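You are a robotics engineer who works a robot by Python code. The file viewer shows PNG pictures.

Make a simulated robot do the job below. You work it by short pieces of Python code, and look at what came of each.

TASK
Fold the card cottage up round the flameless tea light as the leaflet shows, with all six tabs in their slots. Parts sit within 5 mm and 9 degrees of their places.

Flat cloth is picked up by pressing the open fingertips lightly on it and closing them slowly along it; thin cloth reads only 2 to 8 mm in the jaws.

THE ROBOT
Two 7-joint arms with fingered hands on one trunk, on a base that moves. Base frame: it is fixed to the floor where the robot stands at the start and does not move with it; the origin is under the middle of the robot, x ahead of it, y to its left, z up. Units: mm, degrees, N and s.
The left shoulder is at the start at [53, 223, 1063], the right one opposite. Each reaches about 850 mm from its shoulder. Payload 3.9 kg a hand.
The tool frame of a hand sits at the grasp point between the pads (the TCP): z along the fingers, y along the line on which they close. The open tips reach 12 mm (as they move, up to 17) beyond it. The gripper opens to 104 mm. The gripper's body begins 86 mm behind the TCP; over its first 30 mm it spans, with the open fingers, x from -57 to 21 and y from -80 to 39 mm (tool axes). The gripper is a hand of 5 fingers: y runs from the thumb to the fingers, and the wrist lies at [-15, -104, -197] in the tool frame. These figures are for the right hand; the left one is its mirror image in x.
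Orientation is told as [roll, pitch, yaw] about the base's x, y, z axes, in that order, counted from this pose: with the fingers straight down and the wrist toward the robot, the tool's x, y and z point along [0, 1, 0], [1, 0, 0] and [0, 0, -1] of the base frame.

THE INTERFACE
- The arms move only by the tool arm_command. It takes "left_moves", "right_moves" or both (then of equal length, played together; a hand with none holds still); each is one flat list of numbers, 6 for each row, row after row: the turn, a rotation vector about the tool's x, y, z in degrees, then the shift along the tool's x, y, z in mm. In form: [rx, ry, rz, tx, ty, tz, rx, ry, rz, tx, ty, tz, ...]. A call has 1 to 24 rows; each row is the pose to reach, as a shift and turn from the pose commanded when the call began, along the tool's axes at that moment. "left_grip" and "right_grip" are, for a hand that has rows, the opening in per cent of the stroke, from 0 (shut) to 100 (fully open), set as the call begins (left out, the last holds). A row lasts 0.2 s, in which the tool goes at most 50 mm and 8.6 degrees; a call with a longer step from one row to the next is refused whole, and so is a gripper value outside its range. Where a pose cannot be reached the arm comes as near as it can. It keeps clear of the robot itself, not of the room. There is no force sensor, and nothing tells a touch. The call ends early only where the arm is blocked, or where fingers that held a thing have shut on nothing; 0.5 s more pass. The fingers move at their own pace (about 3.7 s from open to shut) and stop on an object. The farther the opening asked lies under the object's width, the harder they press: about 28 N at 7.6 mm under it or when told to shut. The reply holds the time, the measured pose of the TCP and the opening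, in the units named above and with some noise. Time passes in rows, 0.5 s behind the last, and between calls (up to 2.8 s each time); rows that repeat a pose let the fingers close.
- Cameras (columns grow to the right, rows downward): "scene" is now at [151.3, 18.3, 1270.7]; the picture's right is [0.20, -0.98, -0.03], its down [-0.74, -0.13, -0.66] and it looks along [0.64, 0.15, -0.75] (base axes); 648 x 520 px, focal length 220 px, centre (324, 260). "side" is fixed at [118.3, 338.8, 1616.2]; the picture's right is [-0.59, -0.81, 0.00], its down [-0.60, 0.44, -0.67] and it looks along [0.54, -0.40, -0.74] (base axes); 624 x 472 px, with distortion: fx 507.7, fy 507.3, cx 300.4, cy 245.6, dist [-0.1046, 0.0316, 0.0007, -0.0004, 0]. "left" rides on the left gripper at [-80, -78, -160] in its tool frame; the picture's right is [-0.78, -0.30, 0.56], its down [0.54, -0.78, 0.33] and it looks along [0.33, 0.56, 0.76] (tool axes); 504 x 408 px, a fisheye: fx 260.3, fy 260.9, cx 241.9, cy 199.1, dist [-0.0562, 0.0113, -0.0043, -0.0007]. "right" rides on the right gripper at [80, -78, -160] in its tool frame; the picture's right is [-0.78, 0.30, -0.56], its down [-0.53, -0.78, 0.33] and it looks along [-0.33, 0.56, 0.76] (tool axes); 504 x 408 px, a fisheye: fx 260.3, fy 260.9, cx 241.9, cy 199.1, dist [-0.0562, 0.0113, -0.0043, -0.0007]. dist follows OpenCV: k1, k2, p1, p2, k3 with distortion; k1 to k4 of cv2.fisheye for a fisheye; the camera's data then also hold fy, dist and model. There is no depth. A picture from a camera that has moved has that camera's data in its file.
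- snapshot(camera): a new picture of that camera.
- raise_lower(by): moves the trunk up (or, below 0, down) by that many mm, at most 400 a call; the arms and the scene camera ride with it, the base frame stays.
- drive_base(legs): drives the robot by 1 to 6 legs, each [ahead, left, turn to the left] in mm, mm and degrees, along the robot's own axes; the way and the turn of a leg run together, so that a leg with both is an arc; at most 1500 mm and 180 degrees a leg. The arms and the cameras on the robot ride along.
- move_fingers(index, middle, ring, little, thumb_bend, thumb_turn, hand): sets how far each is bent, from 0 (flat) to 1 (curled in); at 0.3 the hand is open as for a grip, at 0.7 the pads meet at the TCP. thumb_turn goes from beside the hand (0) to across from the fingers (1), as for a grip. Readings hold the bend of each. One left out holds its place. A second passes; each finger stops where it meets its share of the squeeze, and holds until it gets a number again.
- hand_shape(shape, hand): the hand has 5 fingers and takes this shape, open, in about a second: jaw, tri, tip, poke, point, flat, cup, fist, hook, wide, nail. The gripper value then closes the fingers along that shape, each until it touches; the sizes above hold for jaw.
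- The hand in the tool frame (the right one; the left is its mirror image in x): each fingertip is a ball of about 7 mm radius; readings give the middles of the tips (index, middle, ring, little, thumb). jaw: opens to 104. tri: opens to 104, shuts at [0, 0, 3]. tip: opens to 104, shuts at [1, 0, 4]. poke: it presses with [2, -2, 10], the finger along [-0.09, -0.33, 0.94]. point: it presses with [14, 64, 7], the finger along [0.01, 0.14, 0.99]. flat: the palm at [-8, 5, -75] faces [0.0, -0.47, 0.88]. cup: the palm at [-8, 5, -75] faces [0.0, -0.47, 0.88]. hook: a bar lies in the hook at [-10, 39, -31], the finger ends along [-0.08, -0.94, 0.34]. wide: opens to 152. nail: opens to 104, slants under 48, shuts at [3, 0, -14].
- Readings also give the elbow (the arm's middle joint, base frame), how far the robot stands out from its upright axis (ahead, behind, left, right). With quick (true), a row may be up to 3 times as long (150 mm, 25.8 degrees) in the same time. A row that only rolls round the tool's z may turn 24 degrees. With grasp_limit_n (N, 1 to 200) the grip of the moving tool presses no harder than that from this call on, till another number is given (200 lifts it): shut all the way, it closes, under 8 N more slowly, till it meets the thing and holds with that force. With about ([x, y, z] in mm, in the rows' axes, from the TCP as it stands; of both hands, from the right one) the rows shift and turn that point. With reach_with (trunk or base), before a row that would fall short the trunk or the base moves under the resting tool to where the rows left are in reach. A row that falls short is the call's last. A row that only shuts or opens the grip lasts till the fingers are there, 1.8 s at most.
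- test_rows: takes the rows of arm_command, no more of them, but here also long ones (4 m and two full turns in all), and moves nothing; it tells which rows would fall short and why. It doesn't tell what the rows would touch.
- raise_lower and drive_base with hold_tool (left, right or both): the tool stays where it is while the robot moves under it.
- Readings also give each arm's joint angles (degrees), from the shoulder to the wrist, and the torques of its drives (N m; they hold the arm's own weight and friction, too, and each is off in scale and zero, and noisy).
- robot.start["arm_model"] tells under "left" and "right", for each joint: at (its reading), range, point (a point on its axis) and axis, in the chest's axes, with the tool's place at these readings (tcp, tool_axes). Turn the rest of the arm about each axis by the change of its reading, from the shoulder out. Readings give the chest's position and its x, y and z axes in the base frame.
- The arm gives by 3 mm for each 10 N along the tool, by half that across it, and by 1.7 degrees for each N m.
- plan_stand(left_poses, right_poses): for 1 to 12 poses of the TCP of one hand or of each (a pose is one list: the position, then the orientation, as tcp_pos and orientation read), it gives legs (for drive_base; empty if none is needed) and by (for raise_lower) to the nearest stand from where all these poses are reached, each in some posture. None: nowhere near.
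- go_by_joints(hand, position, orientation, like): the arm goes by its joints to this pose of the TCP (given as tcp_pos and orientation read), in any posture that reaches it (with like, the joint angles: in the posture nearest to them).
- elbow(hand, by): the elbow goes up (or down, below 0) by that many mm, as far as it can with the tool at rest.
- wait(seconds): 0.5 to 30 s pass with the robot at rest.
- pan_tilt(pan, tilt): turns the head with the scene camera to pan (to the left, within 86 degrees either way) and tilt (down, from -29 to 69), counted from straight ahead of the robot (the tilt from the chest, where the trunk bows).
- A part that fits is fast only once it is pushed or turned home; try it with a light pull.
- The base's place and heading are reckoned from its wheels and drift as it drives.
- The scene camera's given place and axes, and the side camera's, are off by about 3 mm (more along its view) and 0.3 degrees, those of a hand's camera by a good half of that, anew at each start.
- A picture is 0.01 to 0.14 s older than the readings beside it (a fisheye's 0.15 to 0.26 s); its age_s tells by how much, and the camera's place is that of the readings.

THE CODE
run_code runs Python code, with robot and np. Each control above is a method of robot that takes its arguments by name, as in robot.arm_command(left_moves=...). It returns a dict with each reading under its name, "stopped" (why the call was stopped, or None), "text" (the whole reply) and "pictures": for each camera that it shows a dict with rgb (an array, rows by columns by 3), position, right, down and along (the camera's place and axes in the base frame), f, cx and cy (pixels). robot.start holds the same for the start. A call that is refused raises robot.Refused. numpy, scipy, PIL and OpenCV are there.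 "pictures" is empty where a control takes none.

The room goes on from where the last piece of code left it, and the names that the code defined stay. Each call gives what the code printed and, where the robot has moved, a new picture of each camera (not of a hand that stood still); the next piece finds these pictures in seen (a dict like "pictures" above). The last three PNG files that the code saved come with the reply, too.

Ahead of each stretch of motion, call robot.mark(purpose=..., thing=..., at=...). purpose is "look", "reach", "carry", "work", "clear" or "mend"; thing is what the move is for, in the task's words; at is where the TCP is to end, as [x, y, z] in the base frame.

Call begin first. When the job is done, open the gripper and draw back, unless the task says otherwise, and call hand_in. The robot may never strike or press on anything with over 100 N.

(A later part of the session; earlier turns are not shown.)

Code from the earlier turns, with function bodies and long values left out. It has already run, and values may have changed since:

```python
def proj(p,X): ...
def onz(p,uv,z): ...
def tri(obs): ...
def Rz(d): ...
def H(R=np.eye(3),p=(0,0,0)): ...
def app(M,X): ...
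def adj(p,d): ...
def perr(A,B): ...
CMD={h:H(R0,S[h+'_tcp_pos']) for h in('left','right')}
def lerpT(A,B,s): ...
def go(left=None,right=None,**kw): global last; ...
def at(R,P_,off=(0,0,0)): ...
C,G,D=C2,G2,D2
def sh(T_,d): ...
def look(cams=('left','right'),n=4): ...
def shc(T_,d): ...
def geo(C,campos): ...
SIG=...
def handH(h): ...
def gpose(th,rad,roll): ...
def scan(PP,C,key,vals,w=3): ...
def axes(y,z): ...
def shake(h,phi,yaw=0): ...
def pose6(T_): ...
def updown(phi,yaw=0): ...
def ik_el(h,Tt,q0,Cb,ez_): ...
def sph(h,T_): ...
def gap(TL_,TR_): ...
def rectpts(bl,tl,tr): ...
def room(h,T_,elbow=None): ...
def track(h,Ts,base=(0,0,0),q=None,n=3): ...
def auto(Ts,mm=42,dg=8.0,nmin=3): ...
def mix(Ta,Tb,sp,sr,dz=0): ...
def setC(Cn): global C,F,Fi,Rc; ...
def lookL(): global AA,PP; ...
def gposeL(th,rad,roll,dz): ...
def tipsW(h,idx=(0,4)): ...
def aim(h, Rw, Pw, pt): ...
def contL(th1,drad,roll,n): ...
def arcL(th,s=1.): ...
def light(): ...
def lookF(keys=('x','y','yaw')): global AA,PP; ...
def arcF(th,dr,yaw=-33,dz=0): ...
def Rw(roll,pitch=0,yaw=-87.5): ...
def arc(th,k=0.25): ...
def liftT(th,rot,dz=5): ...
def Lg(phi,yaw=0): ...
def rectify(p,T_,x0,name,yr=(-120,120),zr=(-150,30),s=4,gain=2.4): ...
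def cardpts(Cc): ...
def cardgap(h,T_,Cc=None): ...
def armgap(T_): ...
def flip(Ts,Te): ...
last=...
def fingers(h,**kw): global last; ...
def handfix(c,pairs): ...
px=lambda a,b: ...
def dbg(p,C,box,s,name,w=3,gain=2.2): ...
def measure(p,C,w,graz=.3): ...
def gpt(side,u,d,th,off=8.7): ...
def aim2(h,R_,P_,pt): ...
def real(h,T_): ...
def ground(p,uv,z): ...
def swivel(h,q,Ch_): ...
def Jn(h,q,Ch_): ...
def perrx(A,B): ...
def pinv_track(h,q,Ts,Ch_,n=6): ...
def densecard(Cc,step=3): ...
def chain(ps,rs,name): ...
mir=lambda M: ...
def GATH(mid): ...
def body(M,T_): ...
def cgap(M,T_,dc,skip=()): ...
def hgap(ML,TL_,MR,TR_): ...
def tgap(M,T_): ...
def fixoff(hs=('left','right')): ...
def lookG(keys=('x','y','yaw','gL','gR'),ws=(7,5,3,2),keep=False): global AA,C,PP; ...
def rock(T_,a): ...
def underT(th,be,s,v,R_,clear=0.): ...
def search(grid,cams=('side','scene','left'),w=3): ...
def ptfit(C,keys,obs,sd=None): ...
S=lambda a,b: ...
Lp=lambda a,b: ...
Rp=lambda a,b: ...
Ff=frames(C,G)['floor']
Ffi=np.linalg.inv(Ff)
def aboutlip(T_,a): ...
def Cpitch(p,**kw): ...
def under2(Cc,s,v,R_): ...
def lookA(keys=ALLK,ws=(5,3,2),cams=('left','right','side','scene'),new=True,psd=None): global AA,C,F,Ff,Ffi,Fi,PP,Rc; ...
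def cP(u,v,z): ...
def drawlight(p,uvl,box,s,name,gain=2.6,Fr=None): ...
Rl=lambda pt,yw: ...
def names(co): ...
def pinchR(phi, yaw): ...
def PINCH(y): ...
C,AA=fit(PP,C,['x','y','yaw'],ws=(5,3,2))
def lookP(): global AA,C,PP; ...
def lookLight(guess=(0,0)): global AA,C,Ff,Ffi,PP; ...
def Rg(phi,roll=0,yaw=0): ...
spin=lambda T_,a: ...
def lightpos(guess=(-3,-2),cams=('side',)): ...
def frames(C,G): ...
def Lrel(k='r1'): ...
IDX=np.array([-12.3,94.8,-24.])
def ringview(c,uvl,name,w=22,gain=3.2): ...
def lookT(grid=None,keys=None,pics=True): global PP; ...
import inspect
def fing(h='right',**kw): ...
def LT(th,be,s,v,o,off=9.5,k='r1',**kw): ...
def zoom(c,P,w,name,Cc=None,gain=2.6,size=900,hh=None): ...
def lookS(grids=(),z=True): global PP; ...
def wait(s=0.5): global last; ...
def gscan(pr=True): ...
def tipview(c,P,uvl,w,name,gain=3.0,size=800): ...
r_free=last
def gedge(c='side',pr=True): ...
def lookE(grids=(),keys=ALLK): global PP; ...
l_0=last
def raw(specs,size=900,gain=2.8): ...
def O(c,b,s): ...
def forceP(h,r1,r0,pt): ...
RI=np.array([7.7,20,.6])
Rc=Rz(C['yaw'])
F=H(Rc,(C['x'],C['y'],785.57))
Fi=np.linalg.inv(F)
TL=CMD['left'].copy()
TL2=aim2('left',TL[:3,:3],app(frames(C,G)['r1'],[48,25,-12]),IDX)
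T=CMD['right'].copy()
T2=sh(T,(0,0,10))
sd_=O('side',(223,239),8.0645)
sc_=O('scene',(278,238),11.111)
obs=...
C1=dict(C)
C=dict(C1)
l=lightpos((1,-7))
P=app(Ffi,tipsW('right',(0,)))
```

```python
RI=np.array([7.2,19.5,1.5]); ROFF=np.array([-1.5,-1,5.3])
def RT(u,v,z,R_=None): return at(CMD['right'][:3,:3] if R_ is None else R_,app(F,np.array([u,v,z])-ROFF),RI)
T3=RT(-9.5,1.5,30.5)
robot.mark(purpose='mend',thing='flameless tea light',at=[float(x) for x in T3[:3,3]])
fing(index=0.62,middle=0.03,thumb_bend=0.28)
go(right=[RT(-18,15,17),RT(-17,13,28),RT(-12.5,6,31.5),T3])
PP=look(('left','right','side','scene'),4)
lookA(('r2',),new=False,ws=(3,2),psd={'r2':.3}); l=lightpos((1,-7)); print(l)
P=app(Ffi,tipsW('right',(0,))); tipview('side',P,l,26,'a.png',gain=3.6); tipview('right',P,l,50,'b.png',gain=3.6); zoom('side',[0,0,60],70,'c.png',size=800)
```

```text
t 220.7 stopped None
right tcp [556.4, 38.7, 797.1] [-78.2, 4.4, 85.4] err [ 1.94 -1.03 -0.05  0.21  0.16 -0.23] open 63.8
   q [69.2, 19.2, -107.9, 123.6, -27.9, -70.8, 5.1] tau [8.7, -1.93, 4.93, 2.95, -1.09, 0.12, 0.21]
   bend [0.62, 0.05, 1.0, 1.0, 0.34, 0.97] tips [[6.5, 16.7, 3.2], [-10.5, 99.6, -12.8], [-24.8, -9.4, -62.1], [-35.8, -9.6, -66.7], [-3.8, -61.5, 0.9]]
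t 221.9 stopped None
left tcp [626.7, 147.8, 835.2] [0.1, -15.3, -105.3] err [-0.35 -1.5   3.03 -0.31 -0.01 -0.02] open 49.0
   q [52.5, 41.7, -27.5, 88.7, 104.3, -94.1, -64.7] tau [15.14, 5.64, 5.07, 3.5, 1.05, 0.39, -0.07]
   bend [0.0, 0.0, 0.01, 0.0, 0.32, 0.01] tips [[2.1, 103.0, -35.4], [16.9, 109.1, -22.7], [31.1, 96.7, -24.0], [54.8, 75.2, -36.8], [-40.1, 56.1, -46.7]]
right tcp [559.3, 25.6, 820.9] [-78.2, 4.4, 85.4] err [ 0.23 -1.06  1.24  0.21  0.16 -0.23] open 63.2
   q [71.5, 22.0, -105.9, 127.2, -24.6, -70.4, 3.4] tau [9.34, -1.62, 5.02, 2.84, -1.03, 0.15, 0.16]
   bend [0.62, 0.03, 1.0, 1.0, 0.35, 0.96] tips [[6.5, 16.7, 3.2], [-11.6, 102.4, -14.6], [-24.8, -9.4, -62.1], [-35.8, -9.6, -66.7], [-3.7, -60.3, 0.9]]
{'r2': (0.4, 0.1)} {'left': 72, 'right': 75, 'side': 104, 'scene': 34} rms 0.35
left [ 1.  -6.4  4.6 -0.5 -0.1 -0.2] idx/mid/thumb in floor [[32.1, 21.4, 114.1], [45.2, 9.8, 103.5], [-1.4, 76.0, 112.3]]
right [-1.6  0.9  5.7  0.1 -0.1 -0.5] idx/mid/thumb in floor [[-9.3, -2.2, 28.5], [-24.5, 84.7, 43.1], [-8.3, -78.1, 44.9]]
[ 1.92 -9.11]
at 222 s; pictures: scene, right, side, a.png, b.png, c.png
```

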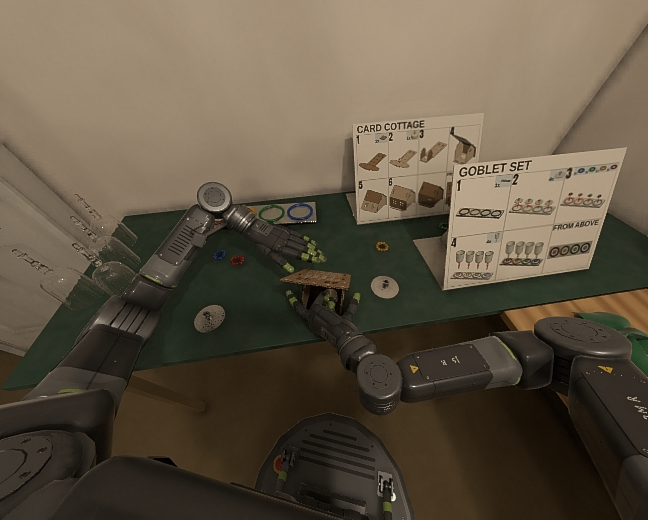

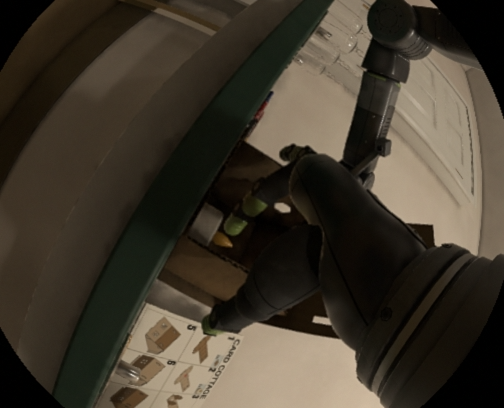

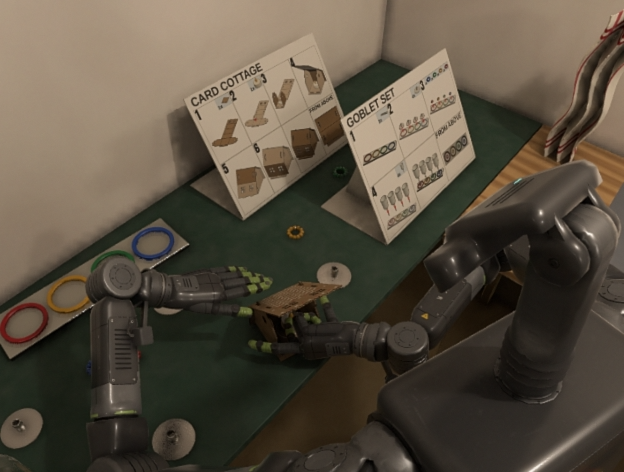

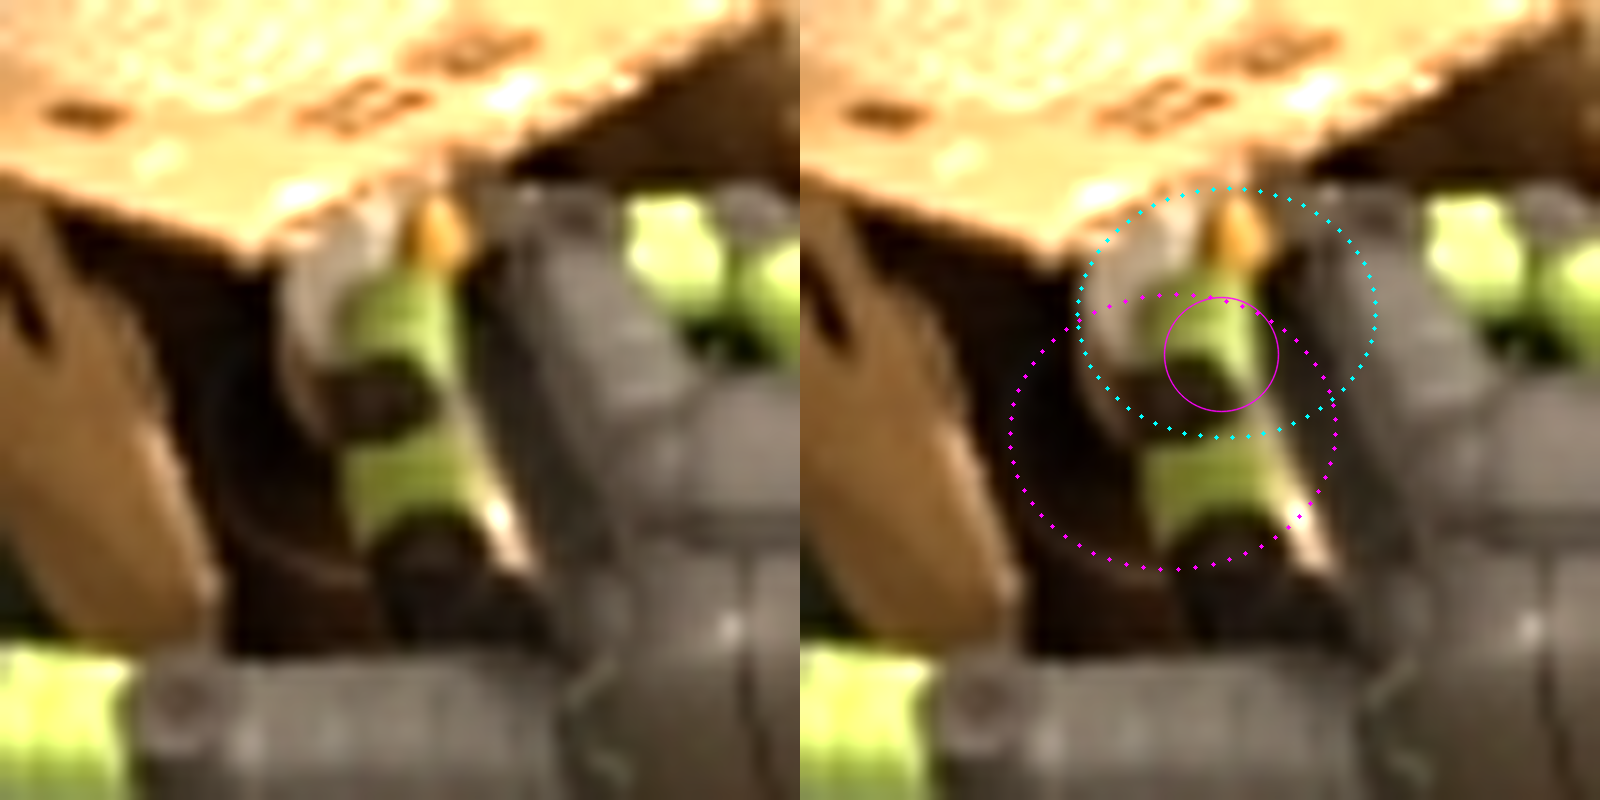

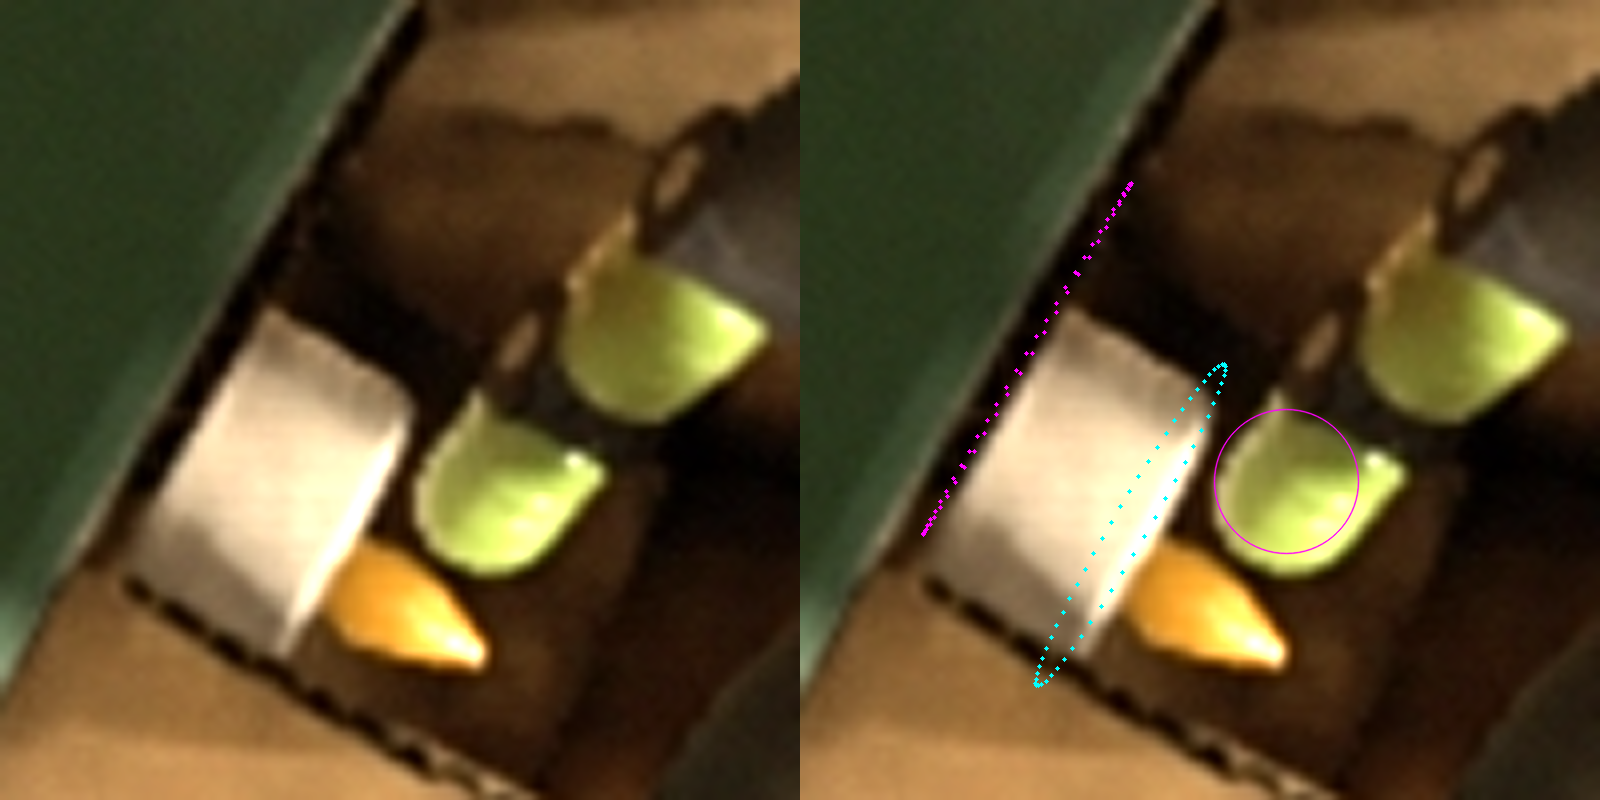

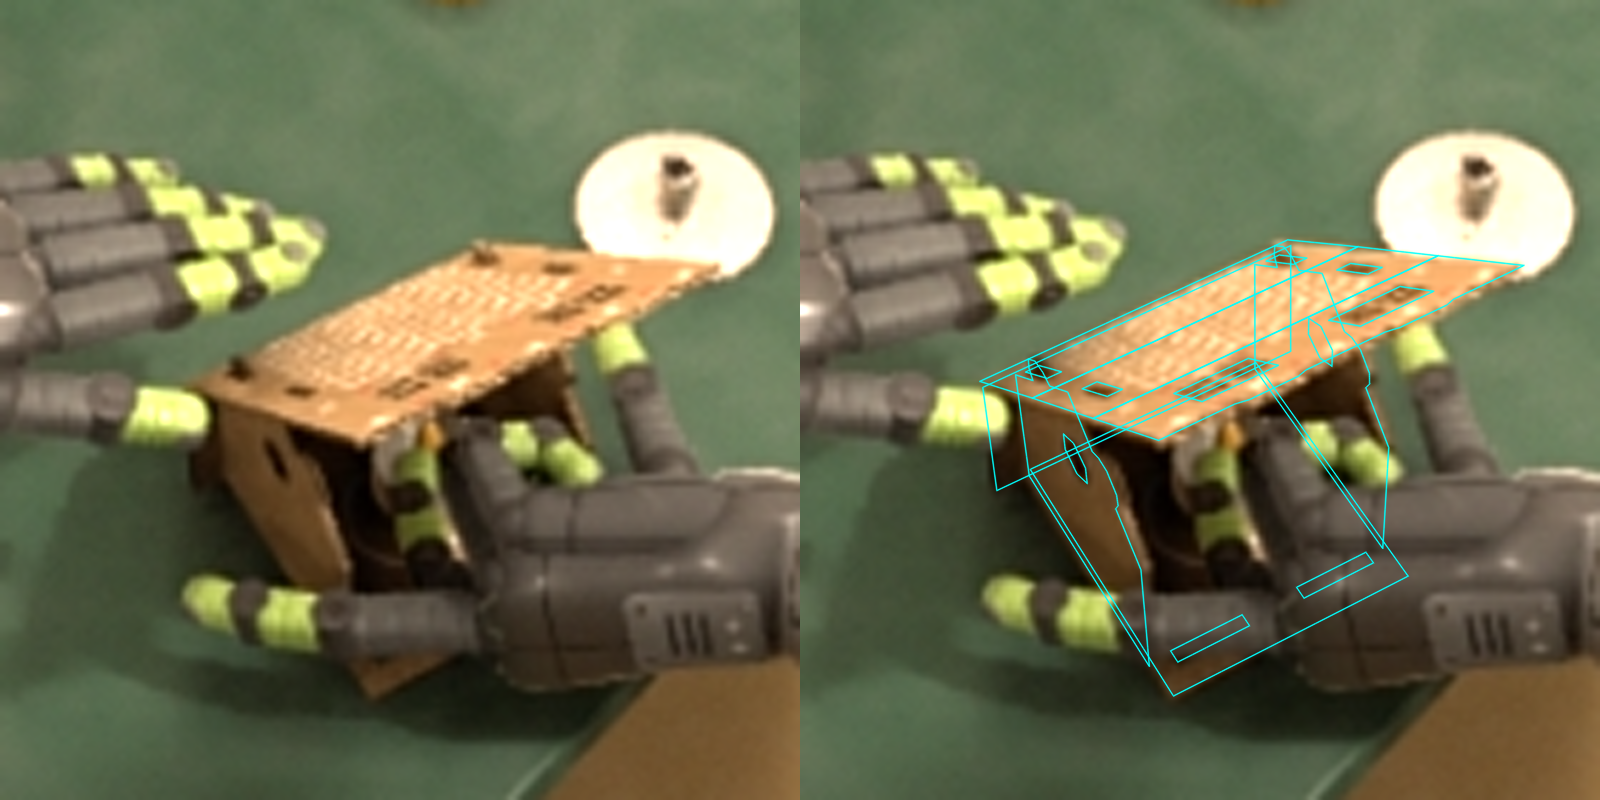

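```python
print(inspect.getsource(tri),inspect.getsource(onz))
bs,ss=tipview('side',P,l,26,'x.png'); br,sr=tipview('right',P,l,50,'x.png')
pxl=lambda b,s,x,y:np.array([b[0]+(x+.5)/s-.5,b[1]+(y+.5)/s-.5])
f0=app(Ffi,onz(AA['side'],pxl(bs,ss,403,290),785.6+26)); f1=app(Ffi,onz(AA['side'],pxl(bs,ss,437,237),785.6+26)); print(f0,f1)
for nm,a,b in(('flame',(437,237),(400,615)),('idx',(397,320),(492,503))):
    X=tri([(AA['side'],pxl(bs,ss,*a)),(AA['right'],pxl(br,sr,*b))]); print(nm,X); 
    print(app(Ffi,X[0] if isinstance(X,tuple) else X))
```

```text
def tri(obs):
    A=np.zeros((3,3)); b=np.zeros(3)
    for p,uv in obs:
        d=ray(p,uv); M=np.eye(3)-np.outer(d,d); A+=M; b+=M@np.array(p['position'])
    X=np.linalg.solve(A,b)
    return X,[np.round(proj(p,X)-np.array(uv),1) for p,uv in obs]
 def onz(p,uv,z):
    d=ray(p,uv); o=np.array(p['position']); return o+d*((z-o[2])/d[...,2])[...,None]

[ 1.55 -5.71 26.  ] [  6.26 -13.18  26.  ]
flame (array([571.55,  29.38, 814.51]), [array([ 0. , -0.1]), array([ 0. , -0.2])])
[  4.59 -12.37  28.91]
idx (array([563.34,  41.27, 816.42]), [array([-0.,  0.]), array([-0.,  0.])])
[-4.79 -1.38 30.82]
at 222 s; pictures: x.png
```

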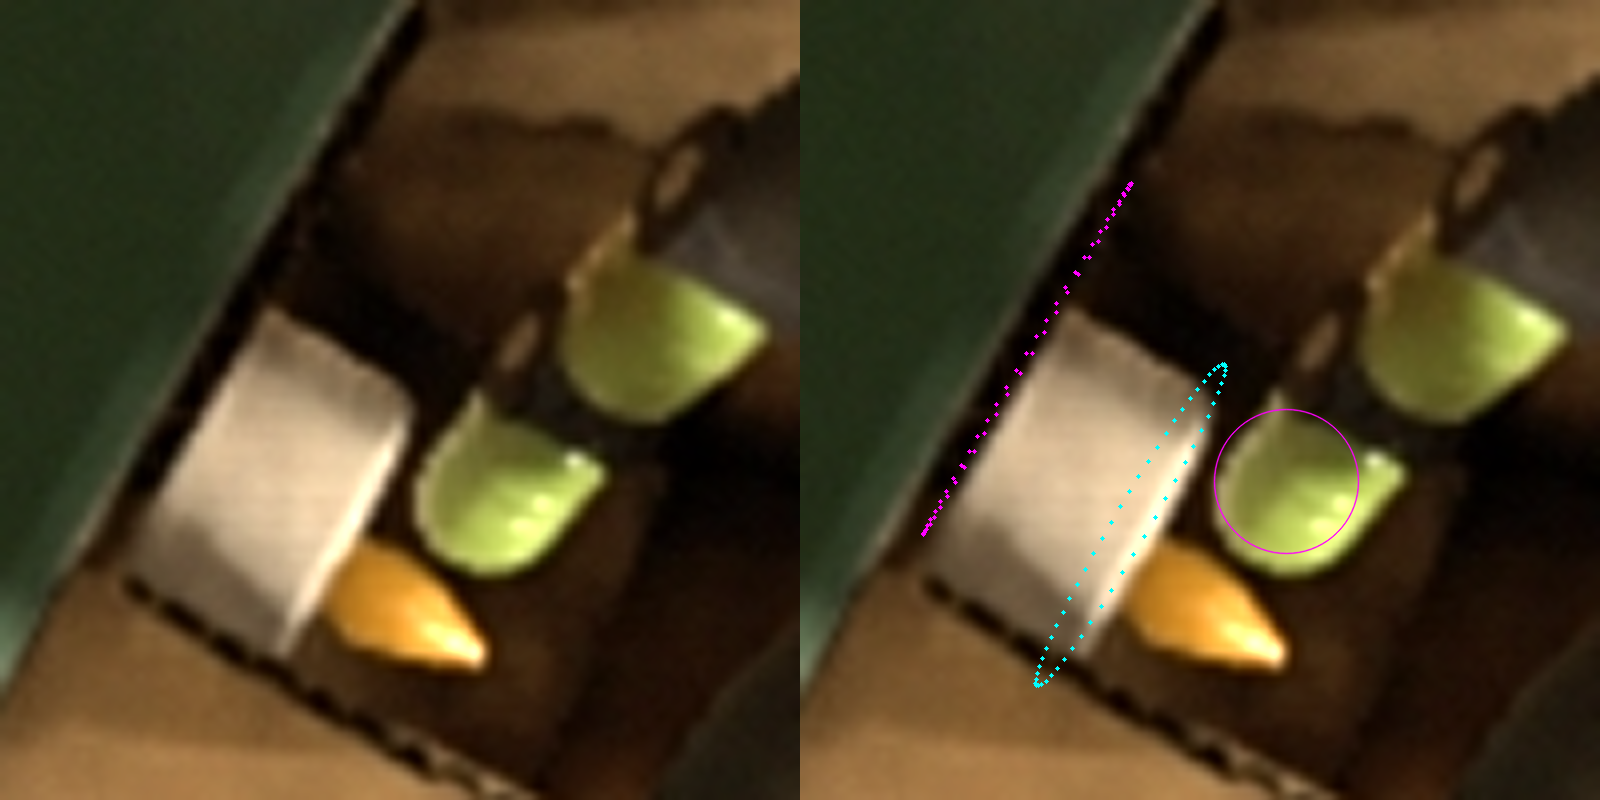

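```python
T=CMD['right'].copy(); r_free=last
Ta=shc(T,(0,0,-6.3)); Tb=shc(Ta,(-5.6,13.8,0)); Tc=shc(Tb,(0,0,7))
robot.mark(purpose='mend',thing='flameless tea light',at=[float(x) for x in Tb[:3,3]])
go(right=[lerpT(T,Ta,.7),Ta]); f_=forceP('right',last,r_free,RI); print(f_)
```

```text
t 222.8 stopped None
left tcp [626.6, 147.9, 835.1] [0.1, -15.3, -105.3] err [-0.45 -1.4   2.93 -0.31 -0.01 -0.02] open 49.0
   q [52.5, 41.7, -27.5, 88.7, 104.3, -94.1, -64.7] tau [15.43, 5.24, 5.0, 3.31, 0.99, 0.39, -0.05]
   bend [0.0, 0.0, 0.01, 0.0, 0.32, 0.01] tips [[2.1, 103.0, -35.4], [16.9, 109.1, -22.7], [31.1, 96.7, -24.0], [54.8, 75.2, -36.8], [-40.1, 56.1, -46.7]]
right tcp [562.0, 26.4, 814.1] [-78.2, 4.4, 85.4] err [ 2.93 -0.26  0.74  0.21  0.16 -0.23] open 62.9
   q [70.8, 21.9, -106.2, 126.3, -25.7, -69.9, 3.8] tau [8.14, -0.84, 4.44, 2.6, -0.9, 0.22, 0.29]
   bend [0.62, 0.03, 1.0, 1.0, 0.35, 0.96] tips [[6.5, 16.7, 3.2], [-11.6, 102.4, -14.6], [-24.8, -9.4, -62.1], [-35.8, -9.6, -66.7], [-3.7, -60.3, 0.9]]
(array([-0.1, -0.4,  1. ]), array([0.9, 0.6, 0.4]))
at 223 s; pictures: scene, right, side
```

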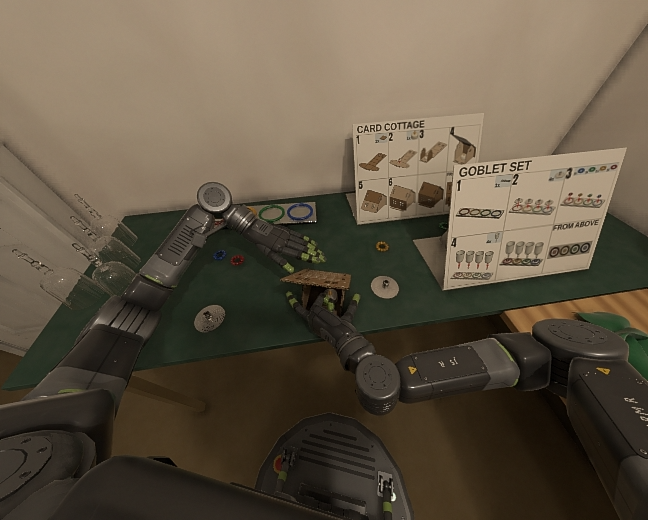

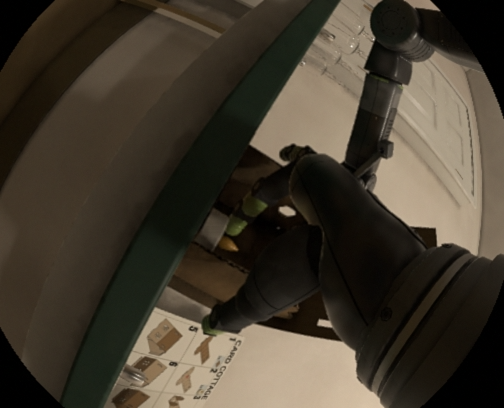

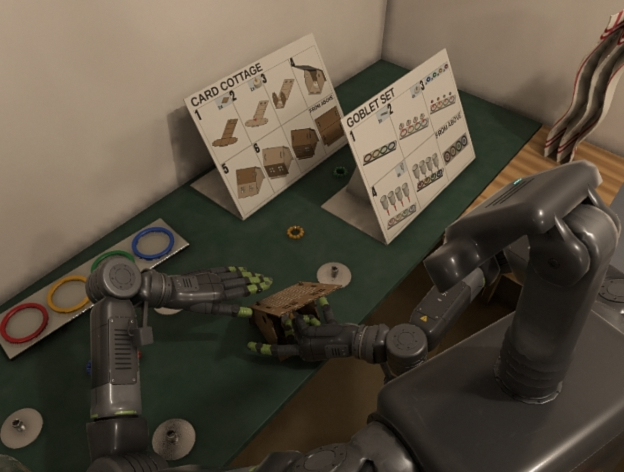

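```python
def flame(c='side',z=27.5,guess=(0,0),w=11):
    p=AA[c]; u=proj(p,app(Ff,[*guess,z])).astype(int); a=p['rgb'][u[1]-w:u[1]+w+1,u[0]-w:u[0]+w+1].astype(float)
    return a,u
def lookR():
    global PP,AA
    PP=look(('left','right','side','scene'),4); AA={c:adj(PP[c],D[c]) for c in PP}
Tb=shc(Ta,(-6.3,14,-.4))
go(right=[lerpT(Ta,Tb,x) for x in(.4,.85,1)]); print(forceP('right',last,r_free,RI))
lookR(); lookA(('r2',),new=False,ws=(3,2),psd={'r2':.3}); l=np.array([0,0.])
P=app(Ffi,tipsW('right',(0,))); bs,ss=tipview('side',P,l,26,'a.png',gain=4.2); br,sr=tipview('right',P,l,50,'b.png',gain=3.6); bc,sc=tipview('scene',P,l,22,'c.png',gain=4.2)
```

```text
t 223.9 stopped None
left tcp [626.7, 147.8, 835.1] [0.0, -15.3, -105.3] err [-0.35 -1.5   2.93 -0.29  0.08 -0.05] open 49.0
   q [52.6, 41.7, -27.5, 88.7, 104.3, -94.1, -64.7] tau [15.44, 5.09, 5.18, 3.63, 1.06, 0.4, -0.05]
   bend [0.0, 0.0, 0.01, 0.0, 0.32, 0.01] tips [[2.1, 103.0, -35.4], [16.9, 109.1, -22.7], [31.1, 96.7, -24.0], [54.8, 75.2, -36.8], [-40.1, 56.1, -46.7]]
right tcp [555.2, 40.7, 814.2] [-78.2, 4.4, 85.4] err [ 0.98 -0.52  1.24  0.21  0.16 -0.23] open 62.2
   q [70.7, 18.9, -106.7, 125.6, -25.3, -72.3, 3.7] tau [8.88, -1.38, 4.95, 2.84, -1.06, 0.23, 0.15]
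   bend [0.63, 0.03, 1.0, 1.0, 0.35, 0.96] tips [[5.8, 16.1, 4.4], [-11.6, 102.4, -14.6], [-24.8, -9.4, -62.1], [-35.8, -9.6, -66.7], [-3.7, -60.3, 0.9]]
(array([-0.1, -0.4,  0. ]), array([0.9, 0.6, 0.4]))
{'r2': (0.3, 0.1)} {'left': 77, 'right': 47, 'side': 99, 'scene': 40} rms 0.35
left [ 1.2 -5.5  4.9 -0.5 -0.2 -0.2] idx/mid/thumb in floor [[32.1, 22.3, 114.4], [45.2, 10.7, 103.8], [-1.4, 76.9, 112.6]]
right [-0.5  1.   6.8  0.2 -0.2 -0.6] idx/mid/thumb in floor [[-13.3, 11.5, 23.4], [-29.7, 98.9, 37.5], [-13.7, -63.9, 39.3]]
at 224 s; pictures: scene, right, side, a.png, b.png, c.png
```

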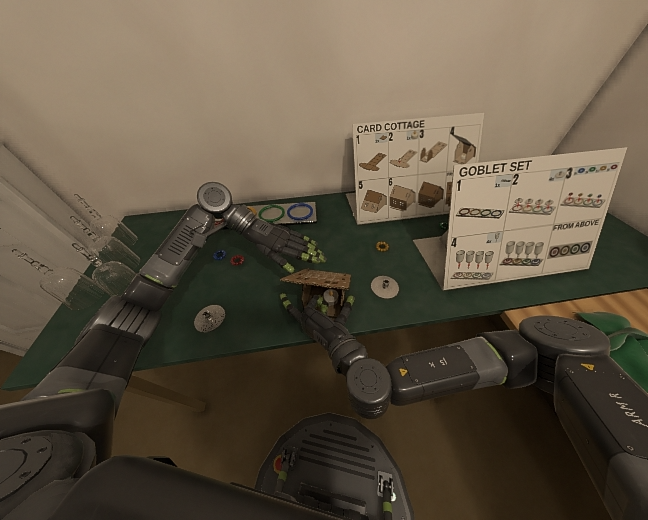

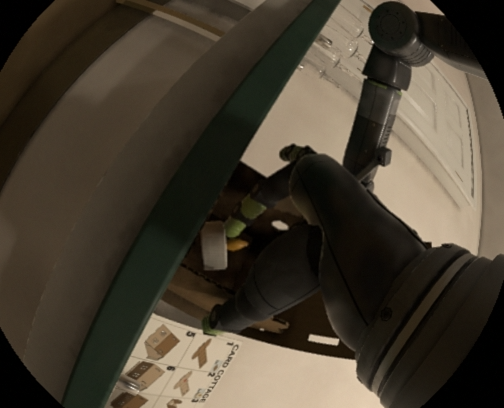

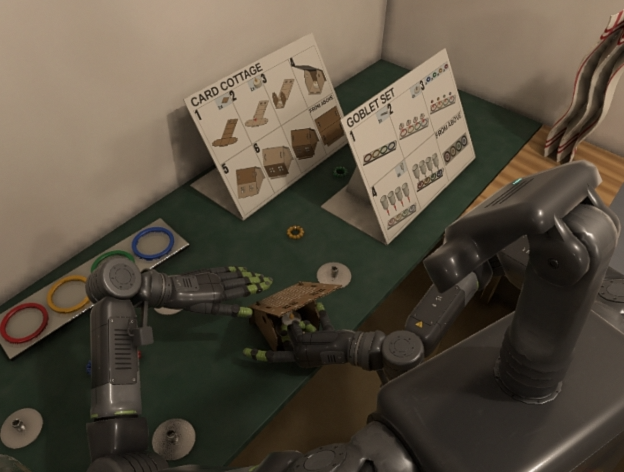

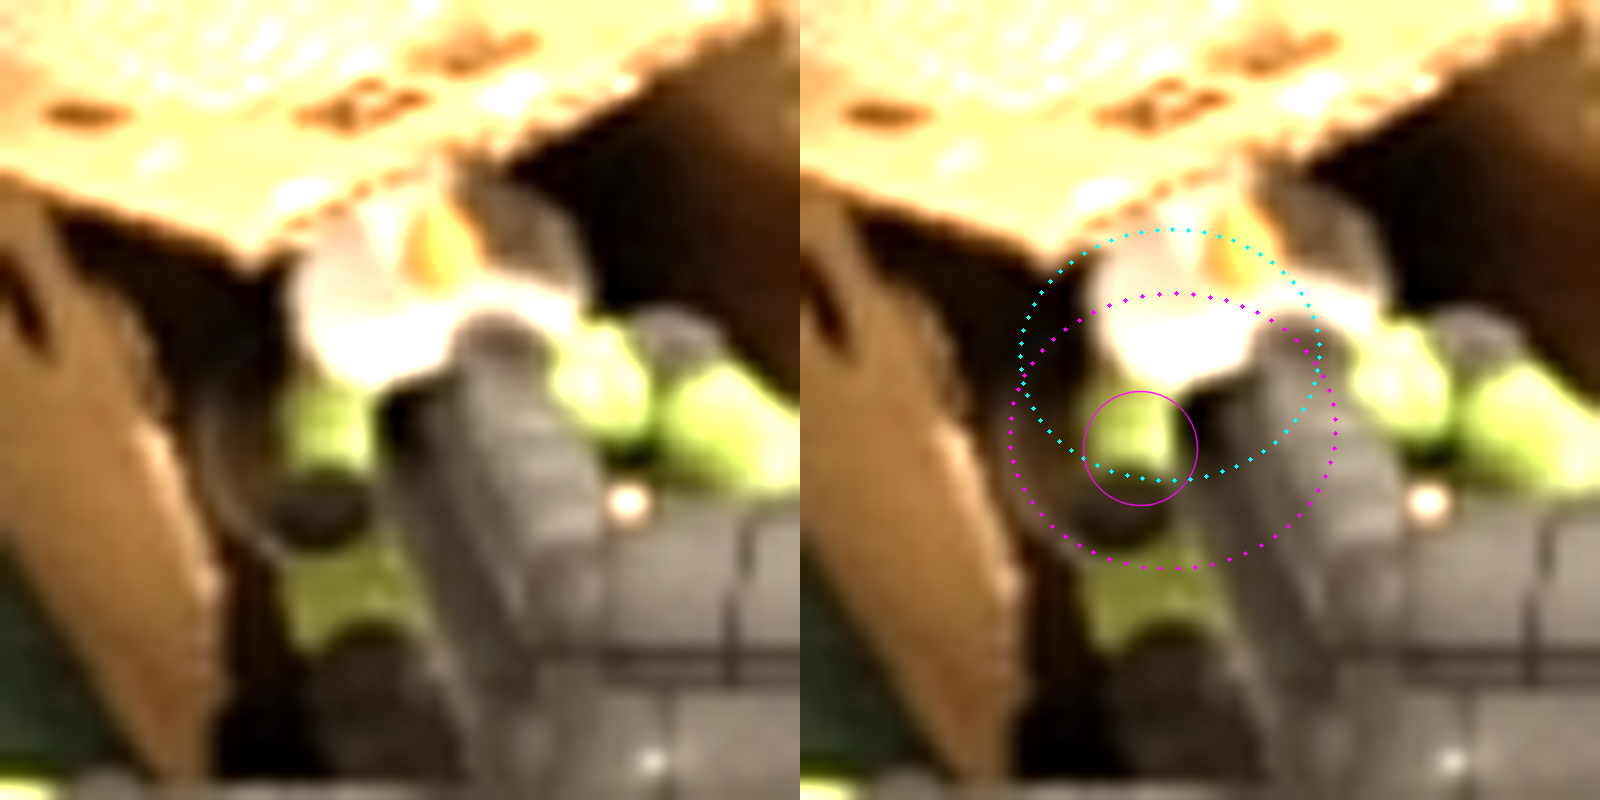

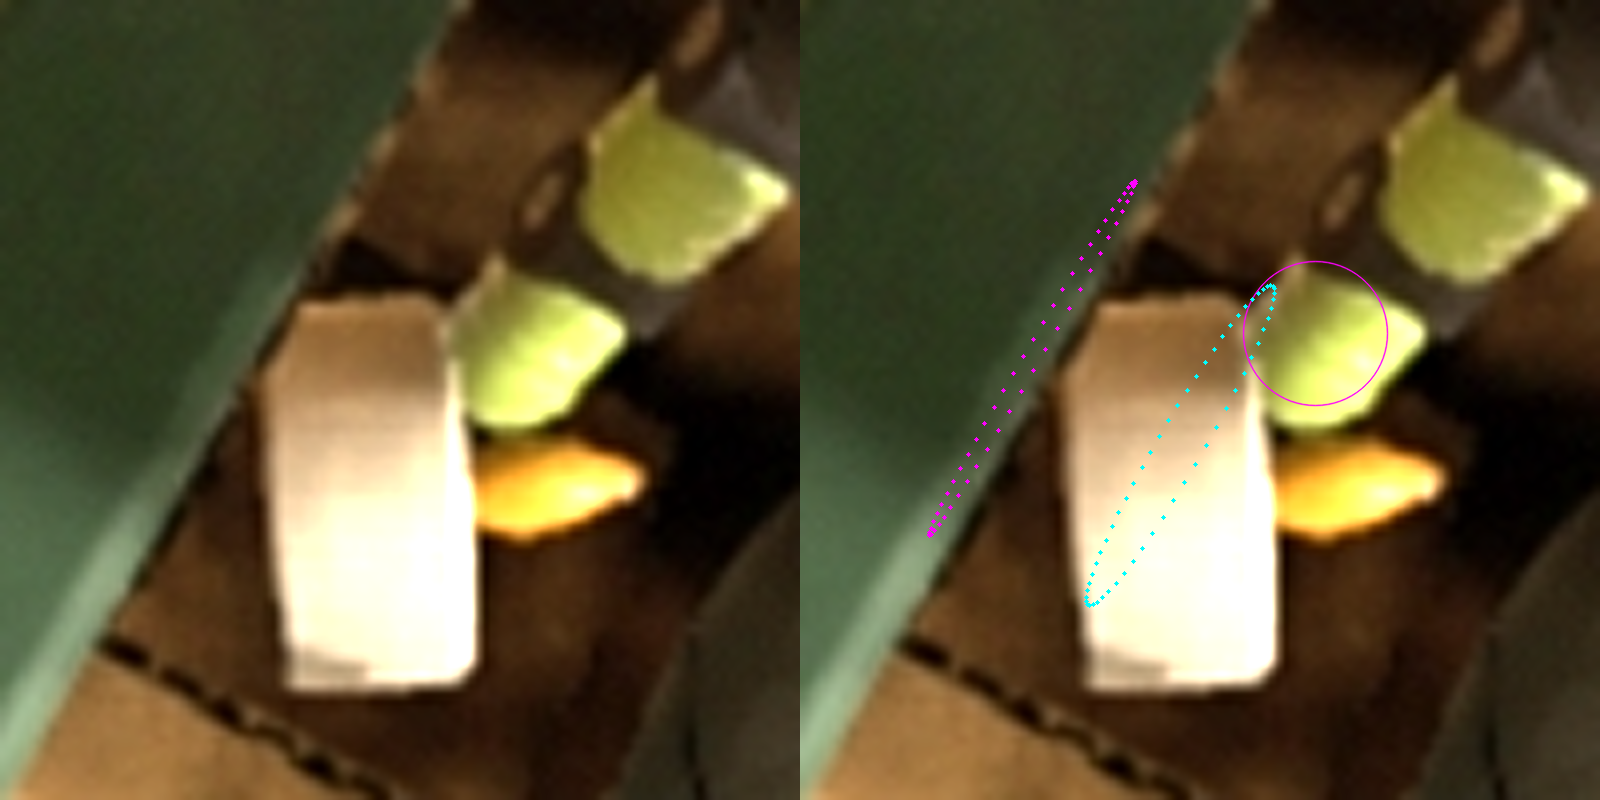

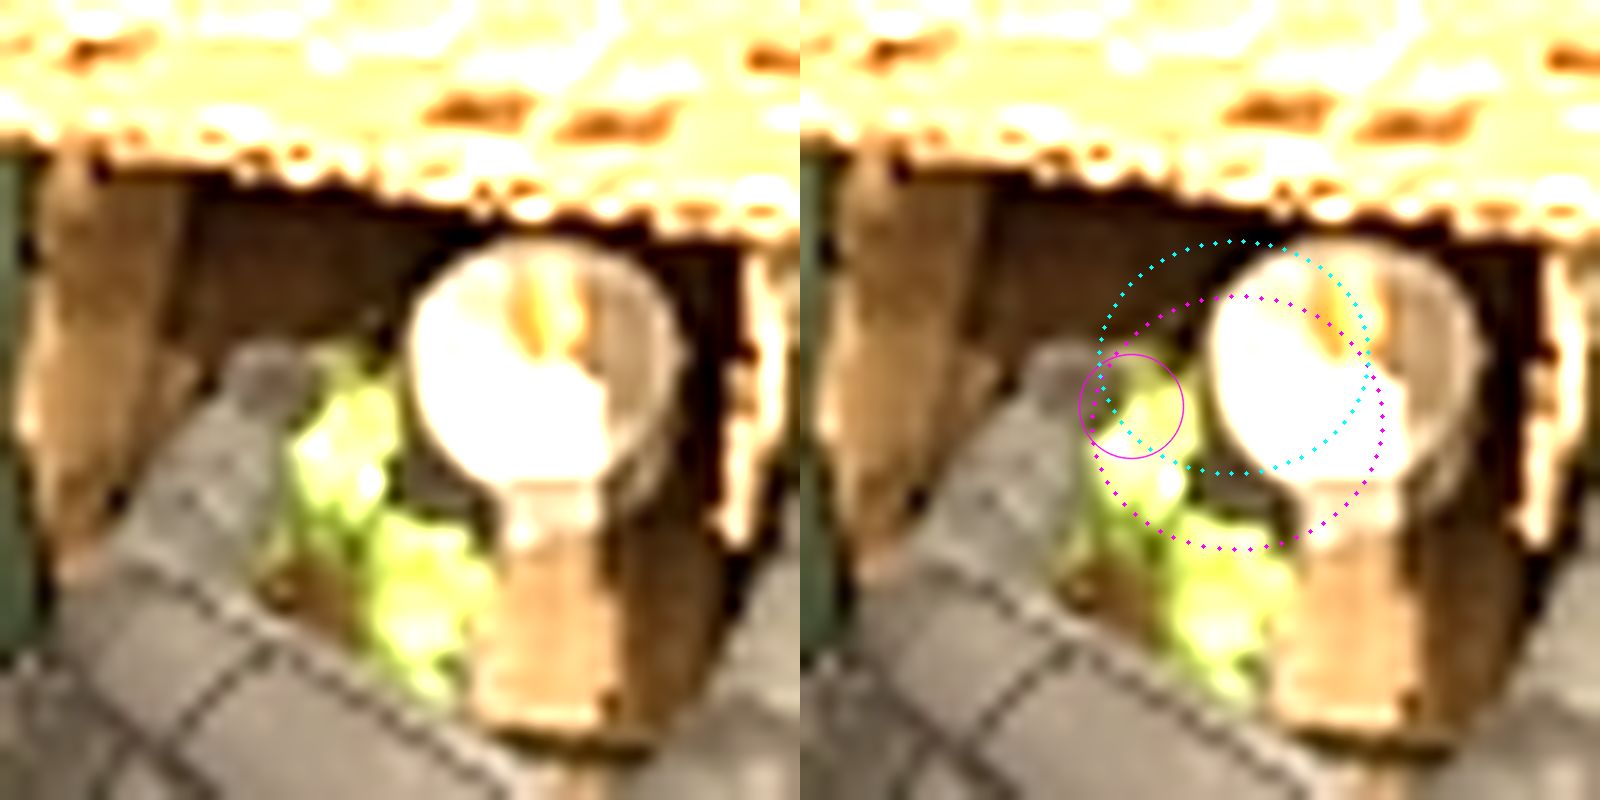

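```python
print(lightpos((1.5,-16)))
T=CMD['right'].copy(); T2=shc(T,(-5,-16,6))
robot.mark(purpose='mend',thing='flameless tea light',at=[float(x) for x in T2[:3,3]])
go(right=[shc(T,(-3,-1,5)),shc(T,(-5,-10,6)),T2]); fing(index=0.72)
lookR(); lookA(('r2',),new=False,ws=(3,2),psd={'r2':.3}); l=lightpos((1.5,-16)); print(l)
P=app(Ffi,tipsW('right',(0,))); bs,ss=tipview('side',P,l,26,'a.png',gain=4.2); br,sr=tipview('right',P,l,50,'b.png',gain=3.6); bc,sc=tipview('scene',P,l,26,'c.png',gain=4.2)
```

```text
[  5.14 -12.62]
t 224.8 stopped None
left tcp [626.6, 147.6, 835.1] [0.1, -15.3, -105.3] err [-0.45 -1.7   2.93 -0.31 -0.01 -0.02] open 49.0
   q [52.5, 41.7, -27.5, 88.7, 104.3, -94.1, -64.7] tau [15.18, 5.57, 5.19, 3.17, 1.04, 0.38, -0.1]
   bend [0.0, 0.0, 0.01, 0.0, 0.32, 0.01] tips [[2.1, 103.0, -35.4], [16.9, 109.1, -22.7], [31.1, 96.7, -24.0], [54.8, 75.2, -36.8], [-40.1, 56.1, -46.7]]
right tcp [549.7, 24.2, 820.6] [-78.2, 4.4, 85.4] err [ 2.07 -1.61  1.64  0.21  0.16 -0.23] open 63.8
   q [70.9, 21.9, -106.9, 128.9, -25.8, -72.4, 3.2] tau [8.47, -1.98, 4.8, 2.81, -1.15, 0.2, 0.23]
   bend [0.61, 0.03, 1.0, 1.0, 0.35, 0.96] tips [[6.0, 18.5, 4.0], [-11.6, 102.4, -14.6], [-24.8, -9.4, -62.1], [-35.8, -9.6, -66.7], [-3.7, -60.3, 0.9]]
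t 225.7 stopped None
right tcp [547.9, 24.6, 820.2] [-78.2, 4.4, 85.4] err [ 0.27 -1.21  1.24  0.21  0.16 -0.23] open 48.3
   q [70.8, 21.8, -106.9, 128.9, -25.8, -72.4, 3.2] tau [8.91, -1.87, 4.77, 2.83, -1.09, 0.17, 0.2]
   bend [0.72, 0.03, 1.0, 1.0, 0.35, 0.96] tips [[5.7, 3.2, 1.0], [-11.6, 102.4, -14.6], [-24.8, -9.4, -62.1], [-35.8, -9.6, -66.7], [-3.7, -60.3, 0.9]]
{'r2': (0.3, 0.1)} {'left': 80, 'right': 71, 'side': 97, 'scene': 39} rms 0.35
left [ 1.1 -5.2  4.6 -0.4 -0.  -0.2] idx/mid/thumb in floor [[32.2, 22.5, 114.0], [45.2, 10.9, 103.4], [-1.3, 77.1, 112.4]]
right [-0.2  0.8  5.5  0.2 -0.  -0.5] idx/mid/thumb in floor [[-21.0, -17.6, 30.0], [-34.4, 82.7, 42.4], [-18.3, -80.1, 44.0]]
[  3.57 -13.51]
at 226 s; pictures: scene, right, side, a.png, b.png, c.png
```

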